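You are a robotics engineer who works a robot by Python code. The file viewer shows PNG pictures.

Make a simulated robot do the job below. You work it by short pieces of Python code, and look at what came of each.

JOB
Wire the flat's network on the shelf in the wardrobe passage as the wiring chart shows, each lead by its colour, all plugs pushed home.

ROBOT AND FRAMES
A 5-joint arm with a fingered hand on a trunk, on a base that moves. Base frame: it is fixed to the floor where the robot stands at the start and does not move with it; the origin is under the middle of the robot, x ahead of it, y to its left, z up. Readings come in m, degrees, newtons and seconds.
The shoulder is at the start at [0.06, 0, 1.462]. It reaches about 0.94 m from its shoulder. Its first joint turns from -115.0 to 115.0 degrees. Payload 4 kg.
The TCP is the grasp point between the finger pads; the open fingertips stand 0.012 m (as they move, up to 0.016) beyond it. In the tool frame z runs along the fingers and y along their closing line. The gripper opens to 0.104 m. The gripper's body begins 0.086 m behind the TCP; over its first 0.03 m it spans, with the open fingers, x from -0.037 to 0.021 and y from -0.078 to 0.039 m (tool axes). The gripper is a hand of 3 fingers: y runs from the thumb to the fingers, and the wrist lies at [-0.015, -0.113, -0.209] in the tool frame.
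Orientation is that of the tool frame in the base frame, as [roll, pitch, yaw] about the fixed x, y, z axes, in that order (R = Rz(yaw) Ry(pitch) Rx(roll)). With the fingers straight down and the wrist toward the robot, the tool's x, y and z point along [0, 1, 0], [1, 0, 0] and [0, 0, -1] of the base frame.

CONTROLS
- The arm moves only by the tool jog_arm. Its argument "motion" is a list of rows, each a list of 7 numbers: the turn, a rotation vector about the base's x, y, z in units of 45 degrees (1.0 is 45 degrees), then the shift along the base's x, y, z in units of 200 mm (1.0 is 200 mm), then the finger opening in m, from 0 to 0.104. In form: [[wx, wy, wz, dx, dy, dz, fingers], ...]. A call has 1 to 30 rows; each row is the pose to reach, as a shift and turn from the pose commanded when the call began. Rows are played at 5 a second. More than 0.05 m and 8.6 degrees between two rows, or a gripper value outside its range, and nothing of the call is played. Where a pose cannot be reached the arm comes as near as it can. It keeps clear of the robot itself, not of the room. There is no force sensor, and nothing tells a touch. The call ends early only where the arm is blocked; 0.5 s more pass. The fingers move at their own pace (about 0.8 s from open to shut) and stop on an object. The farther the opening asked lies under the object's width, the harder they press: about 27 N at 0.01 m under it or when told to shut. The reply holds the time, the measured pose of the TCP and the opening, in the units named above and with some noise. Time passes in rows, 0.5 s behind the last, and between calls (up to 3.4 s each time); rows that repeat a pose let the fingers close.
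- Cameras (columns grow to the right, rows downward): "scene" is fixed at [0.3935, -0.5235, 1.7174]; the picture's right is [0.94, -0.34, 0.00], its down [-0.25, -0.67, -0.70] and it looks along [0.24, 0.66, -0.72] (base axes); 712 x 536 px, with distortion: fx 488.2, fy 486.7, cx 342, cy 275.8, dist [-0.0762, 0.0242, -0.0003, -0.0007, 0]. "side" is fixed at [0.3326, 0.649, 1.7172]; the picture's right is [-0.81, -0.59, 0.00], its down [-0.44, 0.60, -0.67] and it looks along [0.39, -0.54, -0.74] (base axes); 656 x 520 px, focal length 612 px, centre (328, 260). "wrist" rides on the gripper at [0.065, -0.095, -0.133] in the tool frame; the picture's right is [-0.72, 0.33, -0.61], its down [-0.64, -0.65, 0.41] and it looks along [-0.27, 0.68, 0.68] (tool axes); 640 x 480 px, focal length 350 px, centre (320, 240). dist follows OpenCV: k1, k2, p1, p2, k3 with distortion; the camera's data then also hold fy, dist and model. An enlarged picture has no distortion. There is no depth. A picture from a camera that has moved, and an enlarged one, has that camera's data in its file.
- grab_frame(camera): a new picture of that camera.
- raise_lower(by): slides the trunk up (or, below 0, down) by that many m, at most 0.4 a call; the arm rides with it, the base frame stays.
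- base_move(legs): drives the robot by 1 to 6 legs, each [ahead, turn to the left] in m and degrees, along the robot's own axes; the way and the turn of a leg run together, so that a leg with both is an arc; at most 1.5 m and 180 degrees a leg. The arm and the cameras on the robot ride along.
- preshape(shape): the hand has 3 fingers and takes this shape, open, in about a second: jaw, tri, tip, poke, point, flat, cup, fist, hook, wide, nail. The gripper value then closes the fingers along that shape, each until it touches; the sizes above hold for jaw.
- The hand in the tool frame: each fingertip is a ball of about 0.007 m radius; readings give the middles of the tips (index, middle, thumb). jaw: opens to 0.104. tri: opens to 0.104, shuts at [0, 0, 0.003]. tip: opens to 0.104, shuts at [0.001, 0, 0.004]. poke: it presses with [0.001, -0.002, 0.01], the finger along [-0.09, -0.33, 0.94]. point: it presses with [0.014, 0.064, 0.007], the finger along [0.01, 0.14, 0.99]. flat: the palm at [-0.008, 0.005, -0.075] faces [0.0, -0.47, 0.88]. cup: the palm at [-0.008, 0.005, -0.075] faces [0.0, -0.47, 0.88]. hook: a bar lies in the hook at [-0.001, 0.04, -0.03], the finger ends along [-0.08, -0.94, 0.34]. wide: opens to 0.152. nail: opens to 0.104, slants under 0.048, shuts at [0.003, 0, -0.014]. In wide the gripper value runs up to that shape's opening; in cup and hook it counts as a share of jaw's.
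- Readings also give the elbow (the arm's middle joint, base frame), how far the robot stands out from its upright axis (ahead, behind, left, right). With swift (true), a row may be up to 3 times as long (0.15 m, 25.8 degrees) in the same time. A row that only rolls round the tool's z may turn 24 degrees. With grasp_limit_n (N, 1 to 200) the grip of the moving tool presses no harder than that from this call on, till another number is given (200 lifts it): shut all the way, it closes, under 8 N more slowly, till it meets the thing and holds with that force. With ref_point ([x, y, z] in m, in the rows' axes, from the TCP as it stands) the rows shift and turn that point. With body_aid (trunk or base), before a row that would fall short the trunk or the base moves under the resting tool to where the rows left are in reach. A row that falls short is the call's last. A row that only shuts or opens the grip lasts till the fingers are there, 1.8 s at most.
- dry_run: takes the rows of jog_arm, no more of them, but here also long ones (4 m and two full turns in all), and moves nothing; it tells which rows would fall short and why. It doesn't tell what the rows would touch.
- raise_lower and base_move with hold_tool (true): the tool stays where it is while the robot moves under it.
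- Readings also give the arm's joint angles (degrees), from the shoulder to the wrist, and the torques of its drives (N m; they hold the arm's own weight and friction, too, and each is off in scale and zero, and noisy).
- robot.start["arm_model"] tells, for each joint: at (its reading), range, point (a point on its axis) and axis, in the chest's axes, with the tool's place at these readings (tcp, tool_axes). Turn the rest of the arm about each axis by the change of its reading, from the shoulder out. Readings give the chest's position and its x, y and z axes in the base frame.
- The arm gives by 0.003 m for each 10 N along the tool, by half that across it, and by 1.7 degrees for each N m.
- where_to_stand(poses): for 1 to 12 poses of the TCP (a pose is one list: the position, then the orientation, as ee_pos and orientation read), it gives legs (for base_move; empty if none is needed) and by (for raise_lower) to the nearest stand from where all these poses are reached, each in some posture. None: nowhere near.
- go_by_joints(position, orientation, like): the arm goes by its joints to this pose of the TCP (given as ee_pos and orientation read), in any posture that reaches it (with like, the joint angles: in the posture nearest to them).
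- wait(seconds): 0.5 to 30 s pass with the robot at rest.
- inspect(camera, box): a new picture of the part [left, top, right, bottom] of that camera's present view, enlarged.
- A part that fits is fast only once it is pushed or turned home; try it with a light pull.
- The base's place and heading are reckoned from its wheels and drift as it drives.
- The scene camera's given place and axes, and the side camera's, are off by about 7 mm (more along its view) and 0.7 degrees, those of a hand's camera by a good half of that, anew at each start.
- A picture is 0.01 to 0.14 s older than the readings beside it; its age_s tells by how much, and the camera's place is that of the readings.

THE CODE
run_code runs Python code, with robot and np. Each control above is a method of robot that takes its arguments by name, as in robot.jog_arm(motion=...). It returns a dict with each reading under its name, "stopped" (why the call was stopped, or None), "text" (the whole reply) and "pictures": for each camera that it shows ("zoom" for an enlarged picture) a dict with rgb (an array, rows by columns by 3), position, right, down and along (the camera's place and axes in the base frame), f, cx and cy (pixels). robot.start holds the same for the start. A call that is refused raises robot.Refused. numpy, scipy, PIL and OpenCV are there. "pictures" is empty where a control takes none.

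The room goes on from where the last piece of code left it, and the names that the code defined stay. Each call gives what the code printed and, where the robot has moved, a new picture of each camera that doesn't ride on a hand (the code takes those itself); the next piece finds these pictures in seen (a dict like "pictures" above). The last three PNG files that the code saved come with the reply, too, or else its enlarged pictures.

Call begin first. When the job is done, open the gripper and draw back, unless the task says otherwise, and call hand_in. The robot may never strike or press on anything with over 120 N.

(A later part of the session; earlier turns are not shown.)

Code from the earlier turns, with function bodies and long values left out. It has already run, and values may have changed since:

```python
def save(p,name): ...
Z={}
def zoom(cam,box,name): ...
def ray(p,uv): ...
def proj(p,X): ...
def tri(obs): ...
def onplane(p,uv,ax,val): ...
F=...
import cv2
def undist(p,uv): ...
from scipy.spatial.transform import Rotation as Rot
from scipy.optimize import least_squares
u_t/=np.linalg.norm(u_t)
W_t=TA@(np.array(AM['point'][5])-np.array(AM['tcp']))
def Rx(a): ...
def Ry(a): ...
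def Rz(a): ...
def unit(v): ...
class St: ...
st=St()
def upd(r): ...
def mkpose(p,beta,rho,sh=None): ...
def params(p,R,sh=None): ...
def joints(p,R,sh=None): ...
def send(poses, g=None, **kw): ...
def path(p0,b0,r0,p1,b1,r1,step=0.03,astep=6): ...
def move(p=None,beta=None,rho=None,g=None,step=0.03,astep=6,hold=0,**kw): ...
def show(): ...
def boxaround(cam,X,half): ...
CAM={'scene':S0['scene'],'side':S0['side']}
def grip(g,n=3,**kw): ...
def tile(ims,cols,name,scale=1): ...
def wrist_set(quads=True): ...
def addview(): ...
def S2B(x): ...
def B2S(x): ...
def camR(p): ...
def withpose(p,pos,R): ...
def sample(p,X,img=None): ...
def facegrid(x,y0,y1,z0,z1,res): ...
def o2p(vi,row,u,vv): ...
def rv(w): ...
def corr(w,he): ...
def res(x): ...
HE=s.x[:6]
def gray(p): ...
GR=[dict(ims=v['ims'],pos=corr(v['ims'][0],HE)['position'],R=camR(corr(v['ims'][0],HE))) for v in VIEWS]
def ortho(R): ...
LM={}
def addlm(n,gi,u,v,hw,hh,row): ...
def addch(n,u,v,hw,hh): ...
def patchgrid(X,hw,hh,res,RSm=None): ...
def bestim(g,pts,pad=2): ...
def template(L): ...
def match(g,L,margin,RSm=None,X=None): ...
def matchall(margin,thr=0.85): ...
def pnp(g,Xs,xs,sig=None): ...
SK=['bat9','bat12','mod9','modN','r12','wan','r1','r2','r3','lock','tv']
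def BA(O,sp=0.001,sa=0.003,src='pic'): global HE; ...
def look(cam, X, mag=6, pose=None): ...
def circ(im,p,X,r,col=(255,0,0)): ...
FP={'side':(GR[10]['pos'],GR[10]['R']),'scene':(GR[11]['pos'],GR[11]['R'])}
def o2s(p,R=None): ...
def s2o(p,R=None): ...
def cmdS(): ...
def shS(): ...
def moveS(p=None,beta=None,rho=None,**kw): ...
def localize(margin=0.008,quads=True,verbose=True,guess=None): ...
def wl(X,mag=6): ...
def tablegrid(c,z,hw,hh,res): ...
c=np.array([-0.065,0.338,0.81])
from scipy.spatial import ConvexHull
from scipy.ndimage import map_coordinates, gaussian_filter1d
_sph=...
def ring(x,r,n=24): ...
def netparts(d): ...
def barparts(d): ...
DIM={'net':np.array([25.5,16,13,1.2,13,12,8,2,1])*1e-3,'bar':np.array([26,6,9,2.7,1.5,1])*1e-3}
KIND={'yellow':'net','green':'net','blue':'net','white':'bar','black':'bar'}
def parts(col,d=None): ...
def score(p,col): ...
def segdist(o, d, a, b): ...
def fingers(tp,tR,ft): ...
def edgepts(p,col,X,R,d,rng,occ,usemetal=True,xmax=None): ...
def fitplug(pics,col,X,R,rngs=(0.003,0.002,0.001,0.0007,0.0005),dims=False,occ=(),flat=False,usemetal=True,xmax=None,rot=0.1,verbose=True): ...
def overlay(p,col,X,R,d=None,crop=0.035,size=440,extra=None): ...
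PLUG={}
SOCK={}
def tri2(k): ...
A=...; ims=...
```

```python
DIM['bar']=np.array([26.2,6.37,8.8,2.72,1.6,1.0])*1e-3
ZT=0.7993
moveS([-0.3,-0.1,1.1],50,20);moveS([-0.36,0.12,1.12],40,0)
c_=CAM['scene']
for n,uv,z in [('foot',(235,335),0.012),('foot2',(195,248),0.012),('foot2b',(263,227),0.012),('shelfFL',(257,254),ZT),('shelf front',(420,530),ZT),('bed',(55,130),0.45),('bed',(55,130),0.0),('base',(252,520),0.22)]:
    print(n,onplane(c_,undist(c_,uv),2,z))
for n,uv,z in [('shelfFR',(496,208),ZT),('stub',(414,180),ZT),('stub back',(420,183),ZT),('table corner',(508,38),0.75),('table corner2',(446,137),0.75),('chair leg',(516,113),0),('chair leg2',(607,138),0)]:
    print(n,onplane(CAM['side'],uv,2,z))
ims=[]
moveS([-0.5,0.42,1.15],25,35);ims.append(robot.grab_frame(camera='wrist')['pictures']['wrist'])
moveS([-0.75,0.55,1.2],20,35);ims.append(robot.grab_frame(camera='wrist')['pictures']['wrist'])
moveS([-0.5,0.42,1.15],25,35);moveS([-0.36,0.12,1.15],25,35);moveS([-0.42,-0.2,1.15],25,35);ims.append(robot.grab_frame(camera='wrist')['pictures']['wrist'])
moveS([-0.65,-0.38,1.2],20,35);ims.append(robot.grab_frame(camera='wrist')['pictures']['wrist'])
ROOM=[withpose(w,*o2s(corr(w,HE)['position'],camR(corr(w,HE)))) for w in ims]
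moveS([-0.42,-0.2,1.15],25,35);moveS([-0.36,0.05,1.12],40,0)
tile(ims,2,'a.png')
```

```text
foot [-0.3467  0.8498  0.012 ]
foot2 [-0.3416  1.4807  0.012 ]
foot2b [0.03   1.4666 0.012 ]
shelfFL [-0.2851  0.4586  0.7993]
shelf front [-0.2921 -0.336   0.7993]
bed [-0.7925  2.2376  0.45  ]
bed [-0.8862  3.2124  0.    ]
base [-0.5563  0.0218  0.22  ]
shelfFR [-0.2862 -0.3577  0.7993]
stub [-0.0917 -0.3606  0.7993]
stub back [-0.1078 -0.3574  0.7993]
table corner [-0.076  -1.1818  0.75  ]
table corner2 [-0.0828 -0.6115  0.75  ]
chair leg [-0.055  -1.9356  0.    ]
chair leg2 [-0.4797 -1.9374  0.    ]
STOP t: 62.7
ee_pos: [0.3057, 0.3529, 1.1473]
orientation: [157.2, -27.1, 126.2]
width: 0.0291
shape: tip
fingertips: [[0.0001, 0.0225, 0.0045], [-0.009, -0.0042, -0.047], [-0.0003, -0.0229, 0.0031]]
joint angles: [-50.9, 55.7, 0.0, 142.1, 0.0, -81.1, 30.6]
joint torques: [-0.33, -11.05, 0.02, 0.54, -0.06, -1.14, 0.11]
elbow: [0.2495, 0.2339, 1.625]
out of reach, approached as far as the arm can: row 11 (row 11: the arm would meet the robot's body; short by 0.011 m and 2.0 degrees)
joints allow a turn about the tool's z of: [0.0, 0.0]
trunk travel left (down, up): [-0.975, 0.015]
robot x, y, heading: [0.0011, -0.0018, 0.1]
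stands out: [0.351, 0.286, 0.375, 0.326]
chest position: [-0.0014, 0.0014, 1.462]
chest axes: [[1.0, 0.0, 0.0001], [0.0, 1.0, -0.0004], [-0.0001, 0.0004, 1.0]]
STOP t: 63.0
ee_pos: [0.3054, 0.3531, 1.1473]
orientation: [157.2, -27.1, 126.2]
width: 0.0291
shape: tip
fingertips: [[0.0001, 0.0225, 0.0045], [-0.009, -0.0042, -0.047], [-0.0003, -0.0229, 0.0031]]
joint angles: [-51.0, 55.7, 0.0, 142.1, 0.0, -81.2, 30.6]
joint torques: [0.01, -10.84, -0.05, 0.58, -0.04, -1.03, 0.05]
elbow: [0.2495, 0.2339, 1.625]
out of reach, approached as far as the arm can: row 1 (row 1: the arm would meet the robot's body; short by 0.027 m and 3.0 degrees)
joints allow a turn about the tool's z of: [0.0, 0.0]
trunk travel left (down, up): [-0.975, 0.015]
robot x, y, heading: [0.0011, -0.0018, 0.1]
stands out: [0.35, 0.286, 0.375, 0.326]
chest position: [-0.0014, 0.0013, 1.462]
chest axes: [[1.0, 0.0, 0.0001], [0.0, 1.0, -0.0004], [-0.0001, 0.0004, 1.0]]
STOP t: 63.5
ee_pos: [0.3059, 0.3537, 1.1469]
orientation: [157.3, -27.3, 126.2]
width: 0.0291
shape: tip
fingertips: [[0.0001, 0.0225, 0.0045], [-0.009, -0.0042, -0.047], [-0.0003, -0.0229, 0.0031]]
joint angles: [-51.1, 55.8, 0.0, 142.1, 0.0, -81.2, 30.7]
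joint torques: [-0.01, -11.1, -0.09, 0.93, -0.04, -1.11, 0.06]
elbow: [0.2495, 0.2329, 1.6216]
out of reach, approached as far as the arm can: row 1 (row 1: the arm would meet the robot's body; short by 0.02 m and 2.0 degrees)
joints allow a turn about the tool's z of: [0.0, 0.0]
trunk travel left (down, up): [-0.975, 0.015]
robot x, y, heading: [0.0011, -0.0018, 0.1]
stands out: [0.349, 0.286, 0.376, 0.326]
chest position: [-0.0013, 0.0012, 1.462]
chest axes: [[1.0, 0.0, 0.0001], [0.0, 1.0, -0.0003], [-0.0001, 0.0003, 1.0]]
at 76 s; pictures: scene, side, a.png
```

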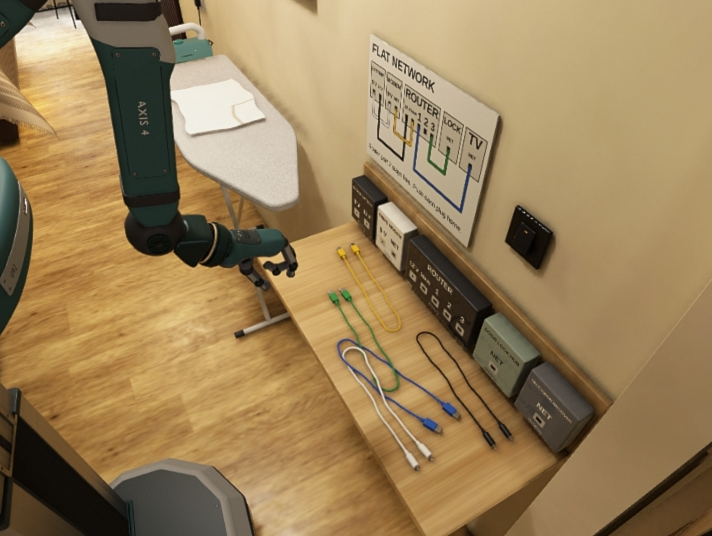

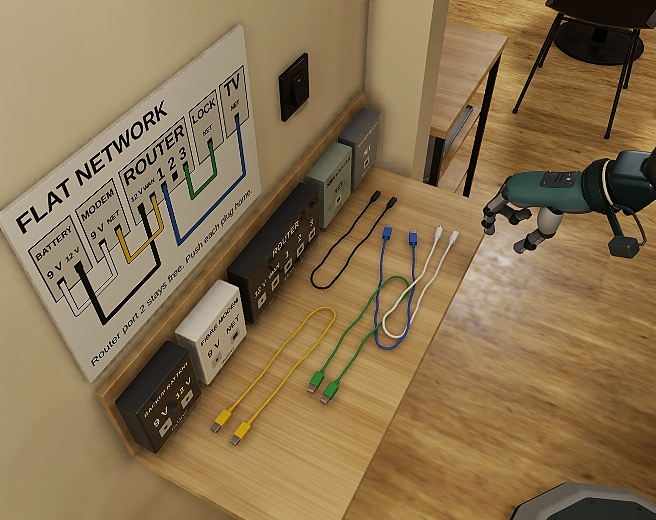

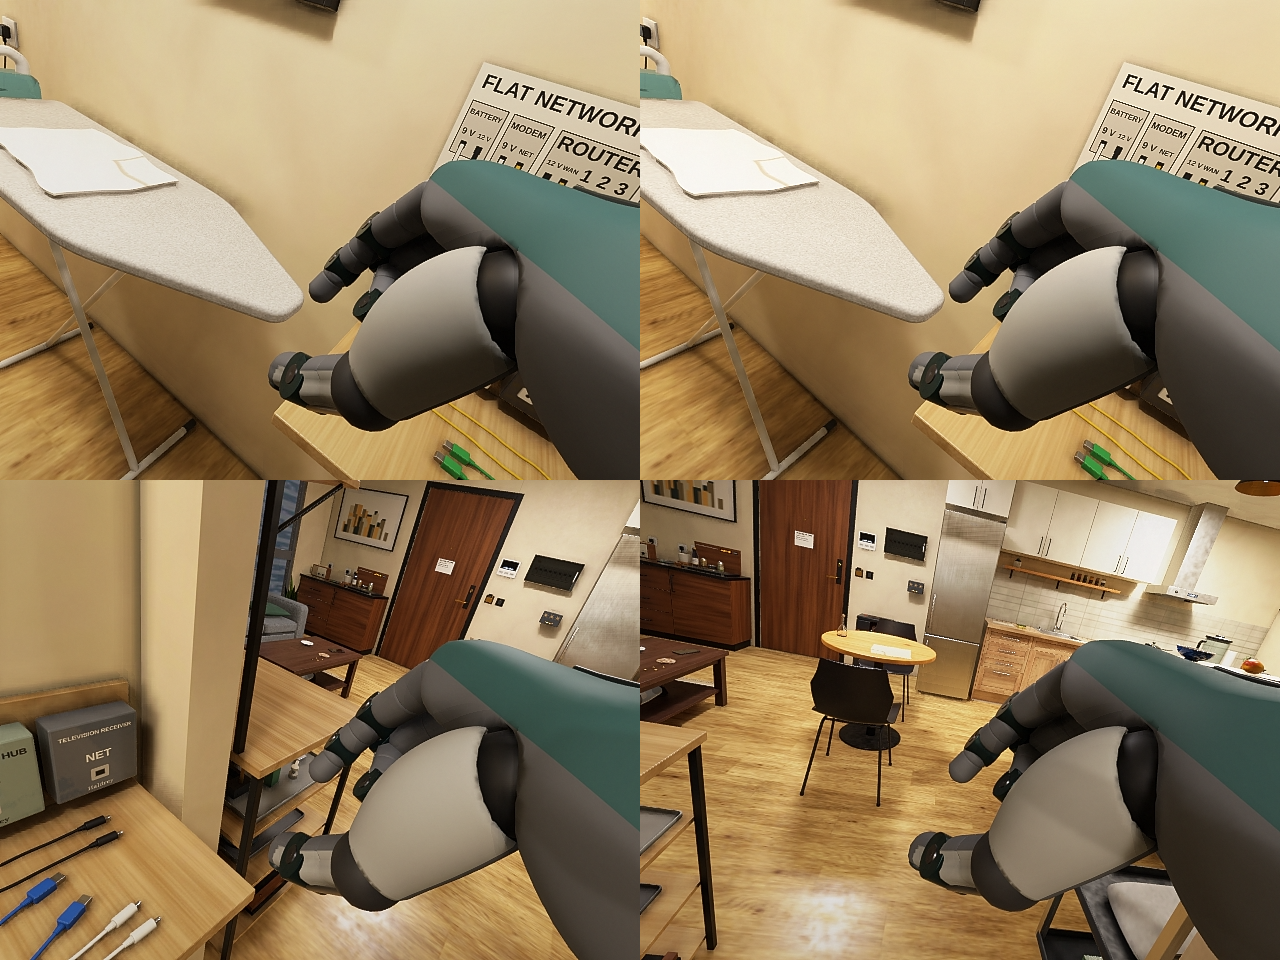

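```python
_send=send
def send(poses,g=None,**kw):
    out=_send(poses,g,**kw)
    if not st.ok:raise Exception('move stopped')
    return out
def su(uv):return (c_,undist(c_,uv))
print('iron tip',tri([(ROOM[0],(277,315)),su((272,206))]))
print('cloth corner',tri([(ROOM[0],(177,183)),su((266,119))]))
print('cloth corner2',tri([(ROOM[0],(46,193)),su((187,135))]))
for uv in [(135,277),(45,232),(0,195)]:print('board edge',onplane(ROOM[0],uv,2,0.87))
for uv,z in [((400,455),0.0),((400,455),0.1),((420,395),0.3),((455,385),0.3),((420,395),0.5),((74,468),0)]:print('rack',z,onplane(ROOM[3],uv,2,z))
moveS([-0.42,-0.2,1.12],35,35);moveS([-0.62,-0.4,1.12],50,40);w1=robot.grab_frame(camera='wrist')['pictures']['wrist']
moveS([-0.78,-0.45,1.12],45,45);w2=robot.grab_frame(camera='wrist')['pictures']['wrist']
ROOM+=[withpose(w,*o2s(corr(w,HE)['position'],camR(corr(w,HE)))) for w in [w1,w2]]
moveS([-0.62,-0.4,1.12],50,40);moveS([-0.42,-0.2,1.12],35,35);moveS([-0.36,0.05,1.12],40,0)
tile([w1,w2],2,'a.png')
```

```text
iron tip (array([-0.1974,  0.5447,  0.8707]), [1.2, 1.2])
cloth corner (array([-0.0309,  1.0035,  0.879 ]), [0.3, 0.3])
cloth corner2 (array([-0.3053,  1.0227,  0.8863]), [1.2, 1.2])
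board edge [-0.3126  0.7466  0.87  ]
board edge [-0.3542  0.9234  0.87  ]
board edge [-0.3565  1.0701  0.87  ]
rack 0.0 [-1.2764 -1.24    0.    ]
rack 0.1 [-1.2265 -1.1634  0.1   ]
rack 0.3 [-1.2794 -1.2776  0.3   ]
rack 0.3 [-1.4626 -1.3595  0.3   ]
rack 0.5 [-1.1489 -1.0708  0.5   ]
rack 0 [-0.0832 -1.0637  0.    ]
at 91 s; pictures: scene, side, a.png
```

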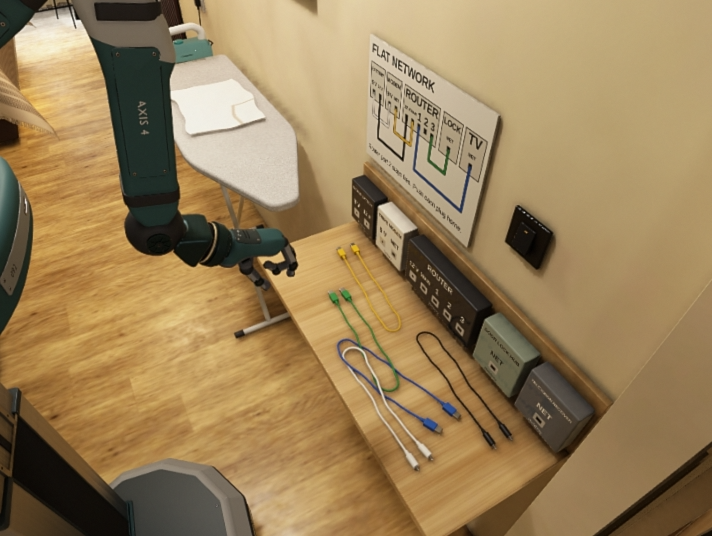

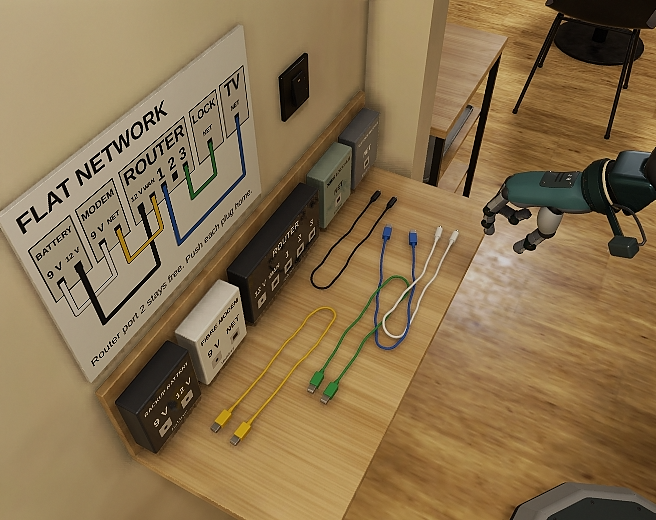

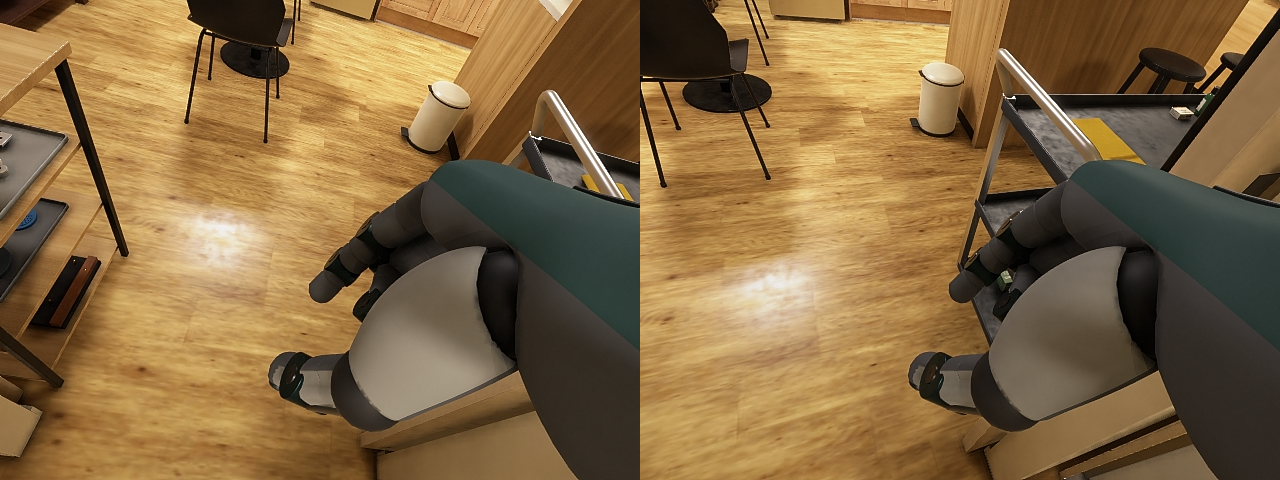

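```python
print('frame foot',onplane(ROOM[4],(362,446),2,0),onplane(ROOM[5],(325,450),2,0),onplane(ROOM[4],(376,452),2,0),onplane(ROOM[5],(342,470),2,0))
print('trolley',tri([(ROOM[4],(531,136)),(ROOM[5],(365,97))]))
print('stub foot',onplane(ROOM[4],(40,410),2,0),onplane(ROOM[4],(20,455),2,0))
def baseS():
    c=o2s(st.cp);x=st.Rso@st.cR[:,0];return np.array([c[0],c[1],np.degrees(np.arctan2(x[1],x[0]))])
print('base in S',baseS(),shS())
def graspR(Rp,th,typ='A'):
    a,b,c=Rp.T;t=np.radians(th);z=np.sin(t)*a-np.cos(t)*c;x=np.cos(t)*a+np.sin(t)*c
    if typ=='B':x=-x
    return np.array([x,np.cross(z,x),z]).T
def stand_for(p,R,shx):
    w=p+R@W_t;u=R@u_t;t=(w[0]-shx)/u[0];return np.array([shx,w[1]-t*u[1]]),np.degrees(np.arctan2(u[1],u[0])),t*np.hypot(u[0],u[1]),w
for th in [45,48,52]:
    X,Rp=PLUG['y2'];print(th,stand_for(X-Rp[:,0]*0.017,graspR(Rp,th),-0.69))
    for k in ['wan','modN']:print(k,stand_for(SOCK[k]-[0.017,0,0],graspR(np.eye(3),th),-0.69))
```

```text
frame foot [-1.0406 -0.5188  0.    ] [-1.0351 -0.5261  0.    ] [-1.0896 -0.5065  0.    ] [-1.0684 -0.4589  0.    ]
trolley (array([-1.183 , -1.1167,  0.8676]), [1.3, 1.3])
stub foot [-0.0604 -0.5081  0.    ] [-0.0685 -0.397   0.    ]
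base in S [-0.8374  0.077  -8.013 ] [-0.778   0.0687  1.4613]
45 (array([-0.69  , -0.1602]), np.float64(36.821829429261605), np.float64(0.5925571702714004), array([-0.2157,  0.1949,  0.9444]))
wan (array([-0.69  ,  0.7541]), np.float64(-46.82291563311302), np.float64(0.7517493362127281), array([-0.1756,  0.2059,  1.0015]))
modN (array([-0.69  ,  0.8862]), np.float64(-46.82291563311302), np.float64(0.7517493362127281), array([-0.1756,  0.338 ,  1.0014]))
48 (array([-0.69  , -0.1859]), np.float64(38.280127852536715), np.float64(0.6033980664384522), array([-0.2163,  0.1879,  0.9359]))
wan (array([-0.69  ,  0.7204]), np.float64(-45.39999388009387), np.float64(0.7226668474164415), array([-0.1826,  0.2059,  0.993 ]))
modN (array([-0.69  ,  0.8525]), np.float64(-45.39999388009387), np.float64(0.7226668474164415), array([-0.1826,  0.338 ,  0.9929]))
52 (array([-0.69  , -0.2176]), np.float64(40.004463475674946), np.float64(0.6172747485116009), array([-0.2172,  0.1793,  0.9242]))
wan (array([-0.69  ,  0.6829]), np.float64(-43.72098051505862), np.float64(0.6902371190082011), array([-0.1912,  0.2059,  0.9811]))
modN (array([-0.69 ,  0.815]), np.float64(-43.72098051505862), np.float64(0.6902371190082011), array([-0.1912,  0.338 ,  0.981 ]))
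at 91 s; pictures: none, as the robot has not moved
```

```python
def wrap(a):return (a+180)%360-180
def after_body(r,hold):
    cp0,cR0=st.cp.copy(),ortho(st.cR);upd(r)
    if r['stopped'] or 'short' in r['text'] or 'bump' in r['text']:print('BODY',r['text'])
    if hold:
        _,b,ro,_=params(st.p,st.R);st.cmd_p=st.p.copy();st.cmd_R=mkpose(st.p,b,ro)
    else:
        D=ortho(st.cR)@cR0.T;st.cmd_p=st.cp+D@(st.cmd_p-cp0);st.cmd_R=D@st.cmd_R
    if r['stopped']:raise Exception('body move stopped')
def trunk(z,hold=True):
    by=z-st.sh[2]
    if abs(by)>0.002:after_body(robot.raise_lower(by=float(by),hold_tool=hold),hold)
def drive(legs,hold=False):
    legs=[[float(a),float(b)] for a,b in legs if abs(a)>0.0015 or abs(b)>0.25]
    if legs:after_body(robot.base_move(legs=legs,hold_tool=hold),hold)
    print('base',baseS(),'sh',shS())
def legs_to(xy,h,rev=None):
    b=baseS();v=np.array(xy)-b[:2];d=np.linalg.norm(v);a=np.degrees(np.arctan2(v[1],v[0]))
    if rev is None:rev=abs(wrap(a-b[2]))>90
    if rev:a=wrap(a+180);d=-d
    return [[0,wrap(a-b[2])],[d,0]]+([[0,wrap(h-a)]] if h is not None else [])
def anchor():
    # put the odometry frame right, from the last localisation
    p,R=cmdS();dyaw=Rot.from_matrix(st.tR@R.T).as_rotvec()[2]
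    st.Rso=Rz(np.degrees(dyaw))@st.Rso;st.tso=st.tp-st.Rso@st.cmd_p
    print('anchored: base',baseS(),'sh',shS())
def reloc(margin=0.02):
    if localize(margin) is None:raise Exception('no localisation')
    anchor()
def base_for(shxy,h):return np.array(shxy)-0.06*np.array([np.cos(np.radians(h)),np.sin(np.radians(h))])
moveS([-0.25,0.1,1.05],60,0);moveS([-0.25,0.1,1.02],90,0)
trunk(1.2);show();print(st.r['text'])
X,Rp=PLUG['y2'];shxy=stand_for(X-Rp[:,0]*0.017,graspR(Rp,48),-0.64)[0];b=base_for(shxy,20);L=legs_to(b,20);print(b,L)
drive(L,True);show();print(st.r['text']);print(cmdS()[0],params(st.p,st.R))
```

```text
t 98.4 p [0.5772 0.1082 1.0216] cmd-p mm [0. 0. 0.] dR [ 0.  0. -0.] w 0.0291 q [-10.1  41.4  84.   54.7   0.1] tau [ -0.94 -14.55  -4.75   0.03  -0.02] base [ 0.0011 -0.0018  0.1   ] sh [ 0.0594 -0.0003  1.2022]
t: 98.4
ee_pos: [0.5772, 0.1082, 1.0216]
orientation: [-142.9, 0.0, 100.1]
width: 0.0291
shape: tip
fingertips: [[0.0001, 0.0225, 0.0045], [-0.009, -0.0042, -0.047], [-0.0003, -0.0229, 0.0031]]
joint angles: [-10.1, 41.4, 0.0, 84.0, 0.0, 54.7, 0.1]
joint torques: [-0.94, -14.55, -0.66, -4.75, -0.04, 0.03, -0.02]
elbow: [0.3076, 0.0441, 1.4331]
trunk travel left (down, up): [-0.713, 0.277]
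robot x, y, heading: [0.0011, -0.0018, 0.1]
stands out: [0.665, 0.286, 0.326, 0.326]
chest position: [-0.0006, -0.0003, 1.2022]
chest axes: [[1.0, 0.0, 0.0], [0.0, 1.0, -0.0001], [0.0, 0.0001, 1.0]]
[-0.6964 -0.167 ] [[0, np.float64(-51.80933583883319)], [np.float64(0.2803589564817015), 0], [0, np.float64(79.82233583883317)]]
base [-0.6913 -0.1707 17.0607] sh [-0.6339 -0.1531  1.2035]
t 123.5 p [0.5923 0.0977 1.0213] cmd-p mm [0. 0. 0.] dR [-0. -0.  0.] w 0.0291 q [-10.7  31.2 102.4  46.5  27.9] tau [ -0.54 -12.07  -4.94   0.1   -0.02] base [ 0.1742 -0.2229 25.2   ] sh [ 0.2326 -0.1982  1.2035]
t: 123.5
ee_pos: [0.5923, 0.0977, 1.0213]
orientation: [-142.8, 0.1, 97.8]
width: 0.0291
shape: tip
fingertips: [[0.0001, 0.0225, 0.0045], [-0.009, -0.0042, -0.047], [-0.0003, -0.0229, 0.0031]]
joint angles: [-10.7, 31.2, 0.0, 102.4, 0.0, 46.5, 27.9]
joint torques: [-0.54, -12.07, -0.11, -4.94, -0.13, 0.1, -0.02]
elbow: [0.3974, -0.0778, 1.4752]
trunk travel left (down, up): [-0.716, 0.274]
robot x, y, heading: [0.1742, -0.2229, 25.2]
stands out: [0.597, 0.286, 0.326, 0.326]
chest position: [0.1783, -0.2236, 1.2035]
chest axes: [[0.9058, 0.4238, -0.0001], [-0.4238, 0.9058, 0.0], [0.0, 0.0, 1.0]]
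[-0.2365  0.0898  1.0213] (np.float64(35.76151430947625), np.float64(90.22338682908453), np.float64(27.9616782325478), np.float64(0.004009221039937693))
at 124 s; pictures: scene, side
```

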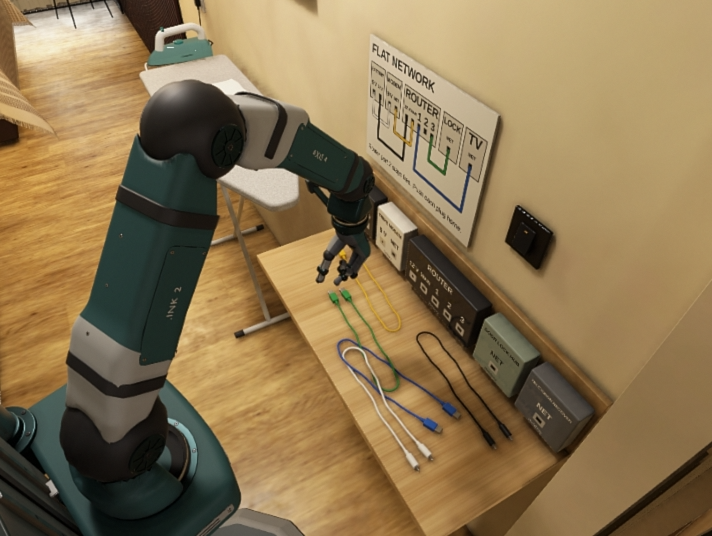

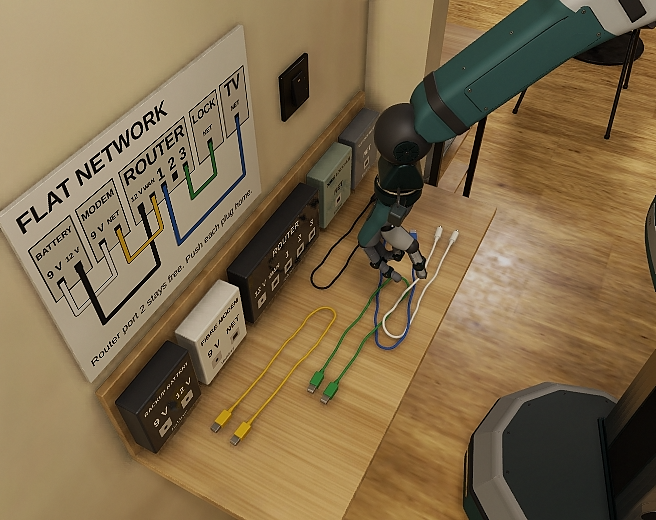

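```python
from scipy.optimize import brentq
def prm(p,R):return params(*s2o(p,R))
def feas(p,R):
    # nearest feasible orientation (S frame)
    po,Ro=s2o(p,R);_,b,r,_=params(po,Ro);return st.Rso@mkpose(po,b,r)
def goto(p,R,**kw):
    _,b,r,e=prm(p,R);return moveS(p,b,r,**kw)
def solve_theta(pc,Rp,typ):
    return brentq(lambda th:prm(pc,graspR(Rp,th,typ))[3],-35,75)
X,Rp=PLUG['y2'];Rp=Rz(Rot.from_matrix(Rp).as_euler('xyz',degrees=True)[2])
pc=X-Rp[:,0]*0.017;th=solve_theta(pc,Rp,'A');Rg=graspR(Rp,th);print(th,prm(pc,Rg),joints(*s2o(pc,Rg)))
goto([-0.16,0.27,0.97],Rg);upd(robot.wait(seconds=0.5));reloc(0.02);localize();save(st.wims[0],'a.png')
th=solve_theta(pc,Rp,'A');print(th)
```

```text
48.66456083534984 (np.float64(46.98413990399277), np.float64(31.83547315438232), np.float64(62.10392469468463), np.float64(-9.913148794620989e-16)) [ 46.9841  -4.4324  60.8392 -24.5712  62.1039   0.6019]
loc n=10 med=0.02px tcp [-0.1699  0.2728  0.9687] true-cmd mm [-9.9   2.75 -1.31] deg [-0.1  -0.35  0.77]
anchored: base [-0.6954 -0.175  17.7952] sh [-0.6382 -0.1566  1.2022]
loc n=10 med=0.02px tcp [-0.1699  0.2727  0.9687] true-cmd mm [-0.02 -0.01 -0.01] deg [-0.09 -0.35  0.  ]
48.675243382830566
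at 127 s; pictures: scene, side, a.png
```

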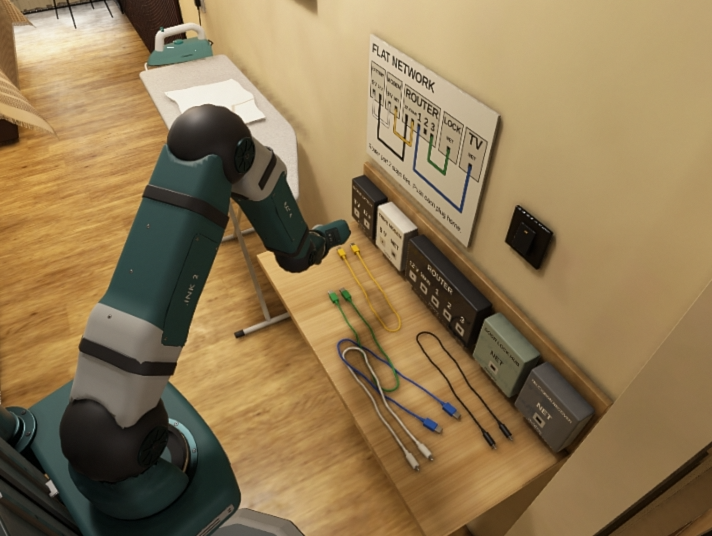

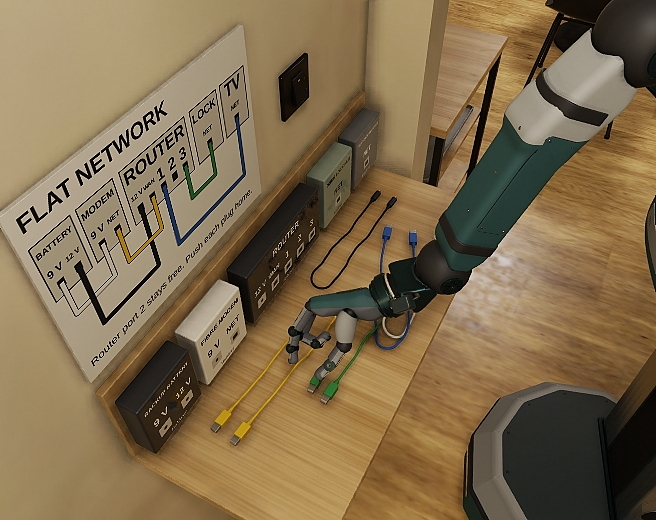

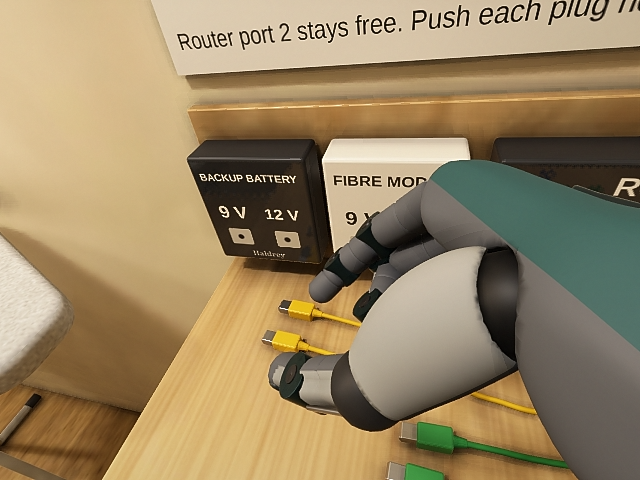

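```python
M_t=np.array([0,0,0.003])
def settle():upd(robot.wait(seconds=0.5))
def servo(p,R,n=1,step=0.01,tol=0.0004):
    # go to TCP position p (S frame), correcting by the wrist camera
    for i in range(n+1):
        goto(p,R,step=step,hold=1)
        if localize(0.005,verbose=False) is None:return
        e=st.tp-p;st.tso=st.tp-st.Rso@st.cmd_p
        print('servo err mm',(e*1000).round(2),'deg',np.degrees(Rot.from_matrix(st.tR@R.T).as_rotvec()).round(2))
        if np.abs(e).max()<tol:break
def three(X,mag=(4,6,6)):return [wl(X,mag[0]),look('side',X,mag[1]),look('scene',X,mag[2])]
def plan_grasp(X,Rp,typ,back=0.016,h=0.0088):
    Rp=Rz(np.degrees(np.arctan2(Rp[1,0],Rp[0,0])));pc=X-Rp[:,0]*back;pc[2]=ZT+h
    th=solve_theta(pc,Rp,typ);Rg=graspR(Rp,th,typ);print('theta',round(th,1),'joints',joints(*s2o(pc,Rg)).round(2))
    return pc-Rg@M_t,Rg
pg,Rg=plan_grasp(*PLUG['y2'],'A')
grip(0.025,3)
goto(pg+[0,0,0.07],Rg);servo(pg+[0,0,0.025],Rg,0);servo(pg+[0,0,0.004],Rg,0,step=0.005);show();print(st.r['fingertips'])
tile(three(pg)+[st.wims[0]],2,'a.png')
```

```text
theta 48.8 joints [ 46.28  -4.26  59.5  -23.5   62.22   0.61]
servo err mm [0.91 0.08 0.64] deg [-0.14 -0.26 -0.2 ]
servo err mm [ 0.05 -1.28 -0.16] deg [-0.12 -0.25 -0.17]
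t 132.4 p [0.7159 0.3606 0.8139] cmd-p mm [1.2076 1.6284 0.8477] dR [ 0.16  0.16 -0.01] w 0.0266 q [-21.   78.3  73.2 -29.9  62. ] tau [  0.23 -17.49  -3.78  -1.11   0.02] base [ 0.1742 -0.2229 25.1   ] sh [ 0.2326 -0.198   1.2035]
[[0.0004, 0.0201, 0.0041], [-0.009, -0.0042, -0.047], [0.0006, -0.0201, 0.0028]]
at 132 s; pictures: scene, side, a.png
```

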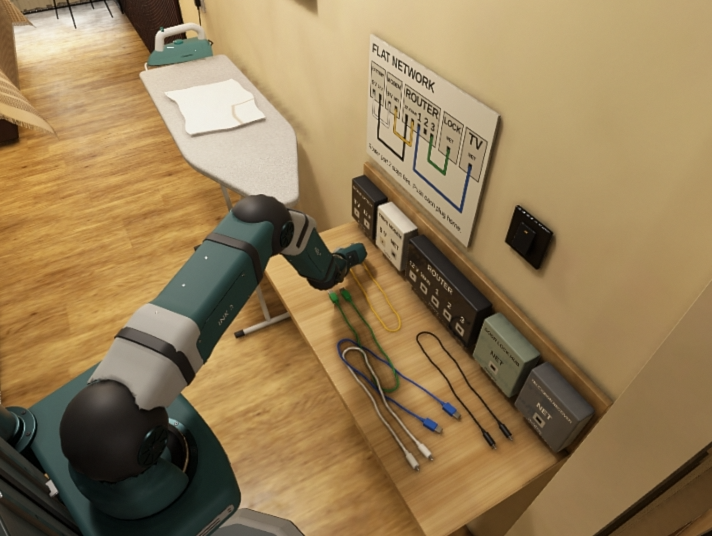

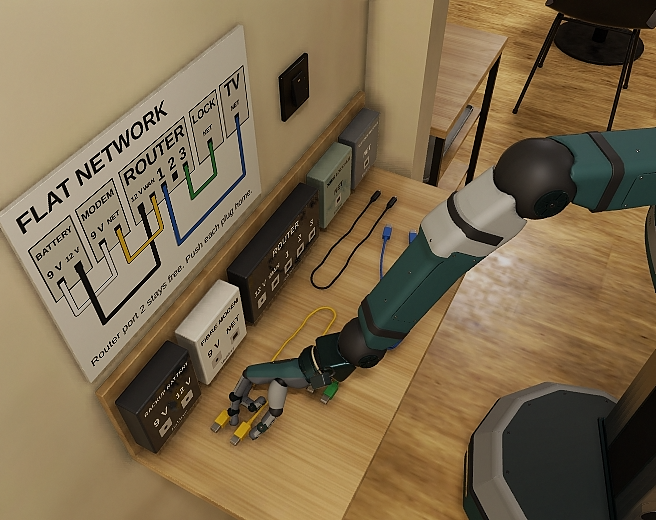

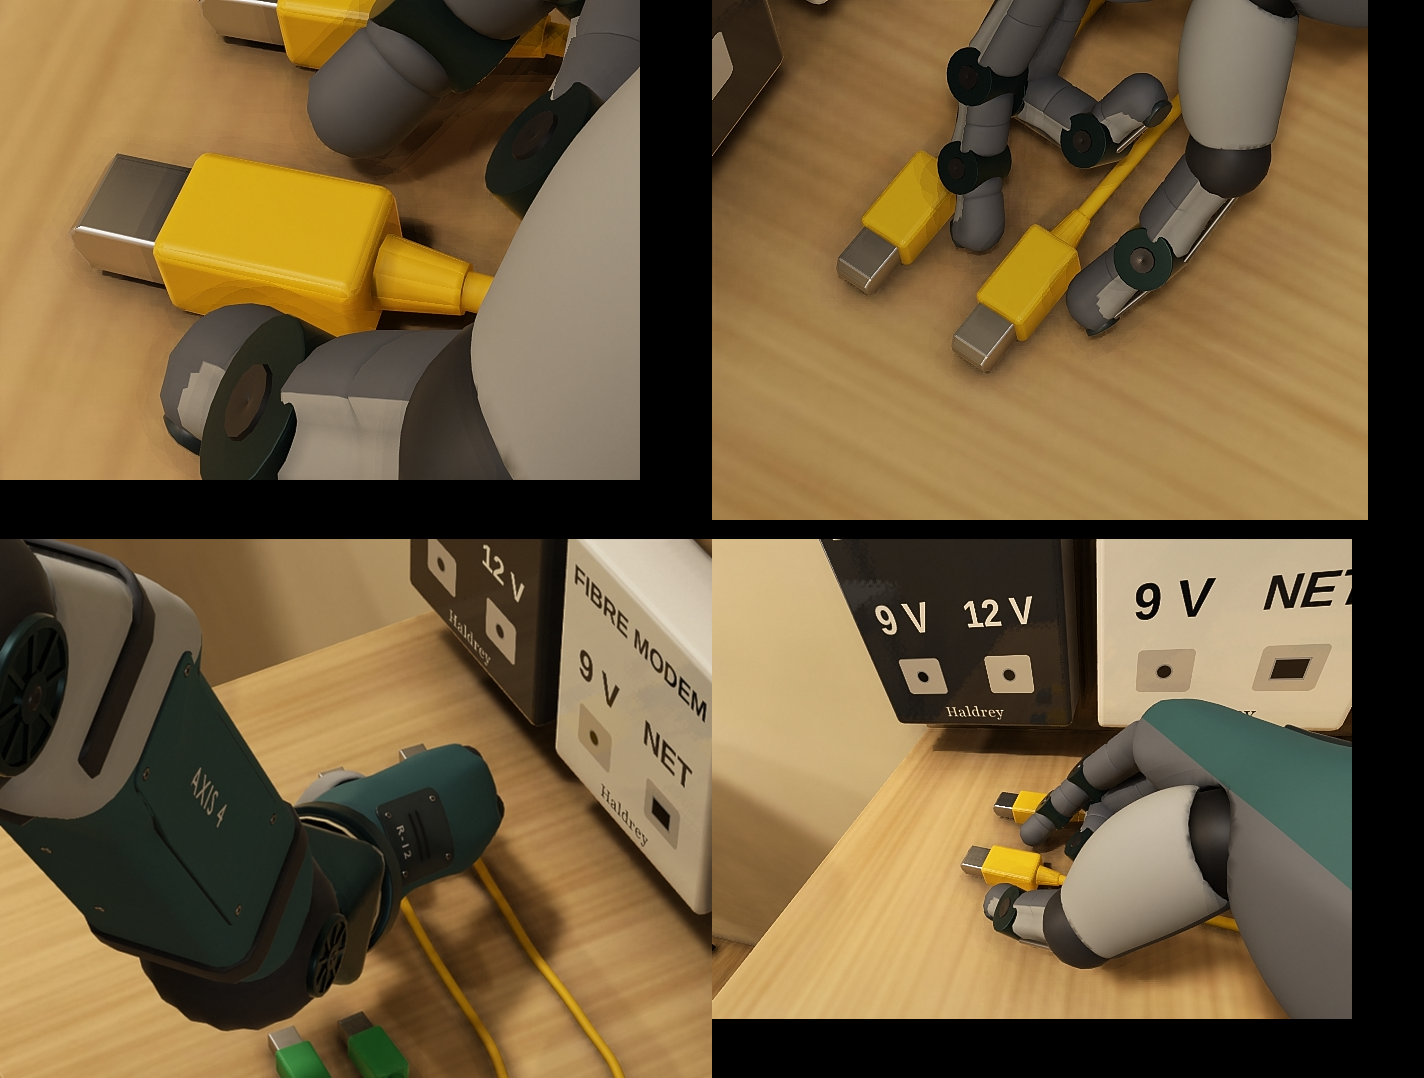

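```python
servo(pg,Rg,0,step=0.004)
def occ():return fingers(st.tp,st.tR,st.r['fingertips'])
def rpy(R):return Rot.from_matrix(R).as_euler('xyz',degrees=True).round(1)
def inhand(col,X=None,R=None,cams='ws',name='a.png',rngs=(0.002,0.0015,0.001,0.0007,0.0005),loc=True,extra=None,xmax=None,rot=0.1,crop=0.035):
    if loc:localize(0.005,verbose=False)
    if X is None:X=st.tp+st.tR@st.hX;R=st.tR@st.hR
    c=X-R[:,0]*0.006
    pics={'w':wl(c,4),'s':look('side',c),'c':look('scene',c)}
    X,R,_=fitplug([pics[k] for k in cams],col,X,R,occ=occ(),rngs=rngs,xmax=xmax,rot=rot)
    st.hX=st.tR.T@(X-st.tp);st.hR=st.tR.T@R;st.pX,st.pR=X,R;st.pics=pics
    Rn=graspR(R,0,getattr(st,'typ','A'))
    print('  pinch in plug frame mm',(R.T@(st.tp+st.tR@M_t-X)*1000).round(1),'a_tool',st.hR[:,0].round(3),'b_tool',st.hR[:,1].round(3),'w',st.w)
    if name:tile([overlay(p,col,X,R,extra=extra,crop=crop) for p in pics.values()],3,name)
    return X,R
grip(0.0,4,grasp_limit_n=5);show();print(st.r['fingertips'])
inhand('yellow',*PLUG['y2'],name=None)
grip(0.0,4,grasp_limit_n=20);show();print(st.r['fingertips'])
inhand('yellow',name='a.png')
moveS(cmdS()[0]+[0,0,0.03],step=0.008,hold=1);show();print(st.r['fingertips'])
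inhand('yellow',name='b.png');
```

```text
servo err mm [ 0.88 -0.26  1.06] deg [-0.1  -0.35 -0.24]
t 134.5 p [0.7189 0.3627 0.8114] cmd-p mm [-2.0036  0.7917 -0.491 ] dR [0.09 0.19 0.04] w 0.0123 q [-21.1  79.1  72.3 -29.7  62. ] tau [ -0.52 -15.76  -3.29  -0.45  -0.14] base [ 0.1743 -0.2229 25.1   ] sh [ 0.2325 -0.1983  1.2035]
[[0.0011, 0.0121, 0.0032], [-0.008, -0.0046, -0.0502], [0.0008, -0.0152, 0.0032]]
yellow X [-0.0843  0.3568  0.8059] rpy [-0.4  1.5 84.3] n [66, 44, 47, 30] med 0.63
  pinch in plug frame mm [-16.2  -1.    2.7] a_tool [ 0.639 -0.009  0.769] b_tool [-0.007 -1.    -0.006] w 0.0123
t 135.6 p [0.7187 0.3625 0.8111] cmd-p mm [-1.8036  0.9917 -0.191 ] dR [0.19 0.2  0.04] w 0.0113 q [-21.1  79.1  72.3 -29.7  62. ] tau [  0.25 -15.77  -3.31  -0.52  -0.03] base [ 0.1742 -0.2229 25.1   ] sh [ 0.2325 -0.1982  1.2035]
[[0.0016, 0.0112, 0.0042], [-0.0086, -0.0036, -0.0583], [0.0006, -0.0128, 0.0015]]
yellow X [-0.0844  0.3564  0.8059] rpy [-0.3  1.7 84.1] n [59, 44, 44, 35] med 0.58
  pinch in plug frame mm [-15.9  -1.    2.3] a_tool [ 0.637 -0.005  0.771] b_tool [-0.004 -1.    -0.003] w 0.0113
t 136.8 p [0.715  0.3634 0.8411] cmd-p mm [ 1.8964  0.0917 -0.191 ] dR [ 0.19  0.2  -0.06] w 0.0118 q [-21.2  74.2  76.8 -29.3  62. ] tau [ -0.46 -17.26  -4.36  -0.99   0.  ] base [ 0.1742 -0.2229 25.1   ] sh [ 0.2326 -0.1982  1.2035]
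[[0.0016, 0.0112, 0.0042], [-0.0081, -0.0019, -0.0589], [0.0009, -0.0144, 0.0029]]
yellow X [-0.0868  0.357   0.8361] rpy [-3.4  1.4 84.5] n [64, 45, 45, 49] med 0.57
  pinch in plug frame mm [-15.9  -1.5   2.4] a_tool [ 0.641 -0.009  0.767] b_tool [-0.049 -0.998  0.029] w 0.0118
at 137 s; pictures: scene, side, a.png, b.png
```

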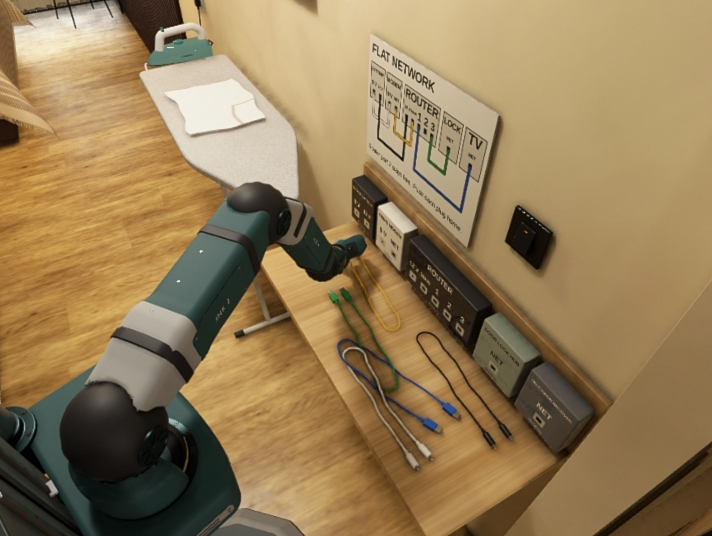

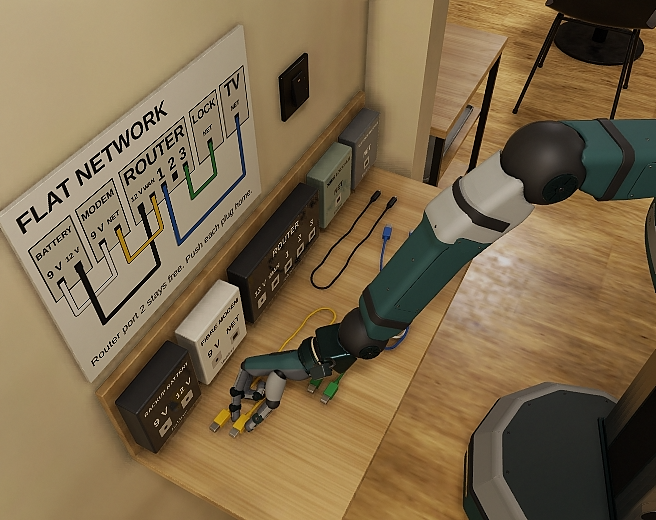

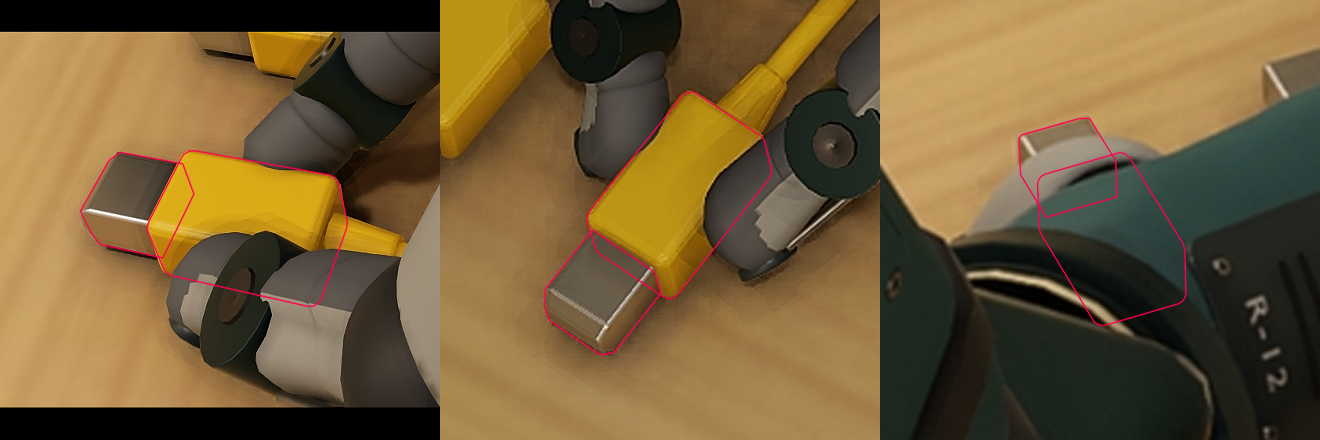

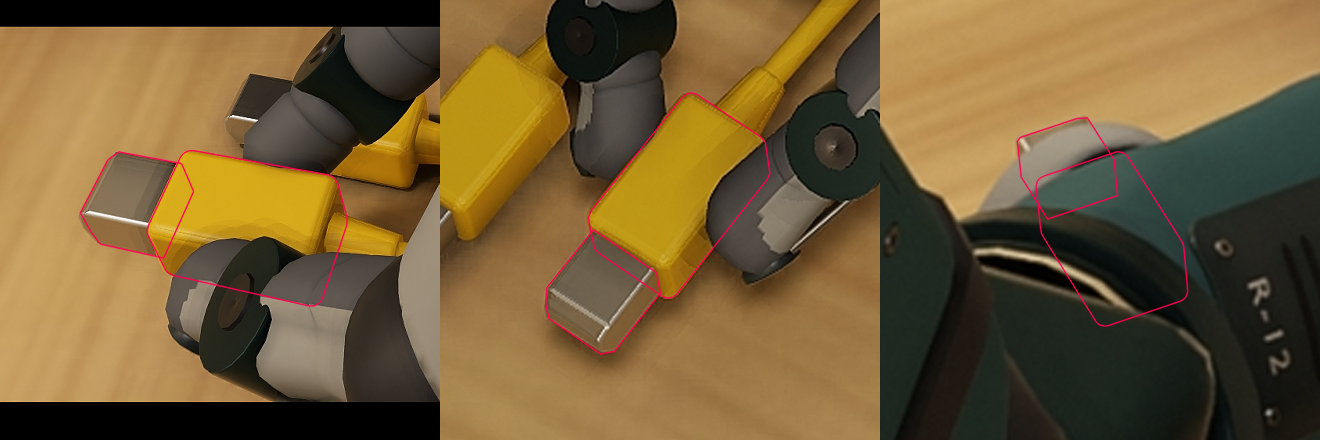

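```python
moveS([-0.10,0.32,0.92],step=0.015);moveS([-0.15,0.26,0.95],88,62,step=0.015,astep=5);settle();show()
print(joints(st.cmd_p,st.cmd_R))
inhand('yellow',name='a.png');save(st.wims[0],'b.png')
save(look('side',np.array([-0.12,0.2,0.85]),2),'c.png')
```

```text
t 142.4 p [0.6615 0.2788 0.9479] cmd-p mm [ 0.8181 -0.9096  1.8692] dR [-0.3   0.16  0.12] w 0.0117 q [-19.4  60.4  61.2  56.   62. ] tau [  0.22 -17.4   -5.24  -0.06  -0.02] base [ 0.1742 -0.2229 25.1   ] sh [ 0.2326 -0.1981  1.2035]
[ 44.5035 -23.3582  48.8935  62.4648  62.0001   0.6354]
yellow X [-0.1557  0.2745  0.9347] rpy [48.2 34.1 95.6] n [57, 46, 55, 39] med 0.53
  pinch in plug frame mm [-16.3  -0.4   2.7] a_tool [0.692 0.004 0.722] b_tool [ 0.046 -0.998 -0.038] w 0.0117
at 142 s; pictures: scene, side, a.png, b.png, c.png
```

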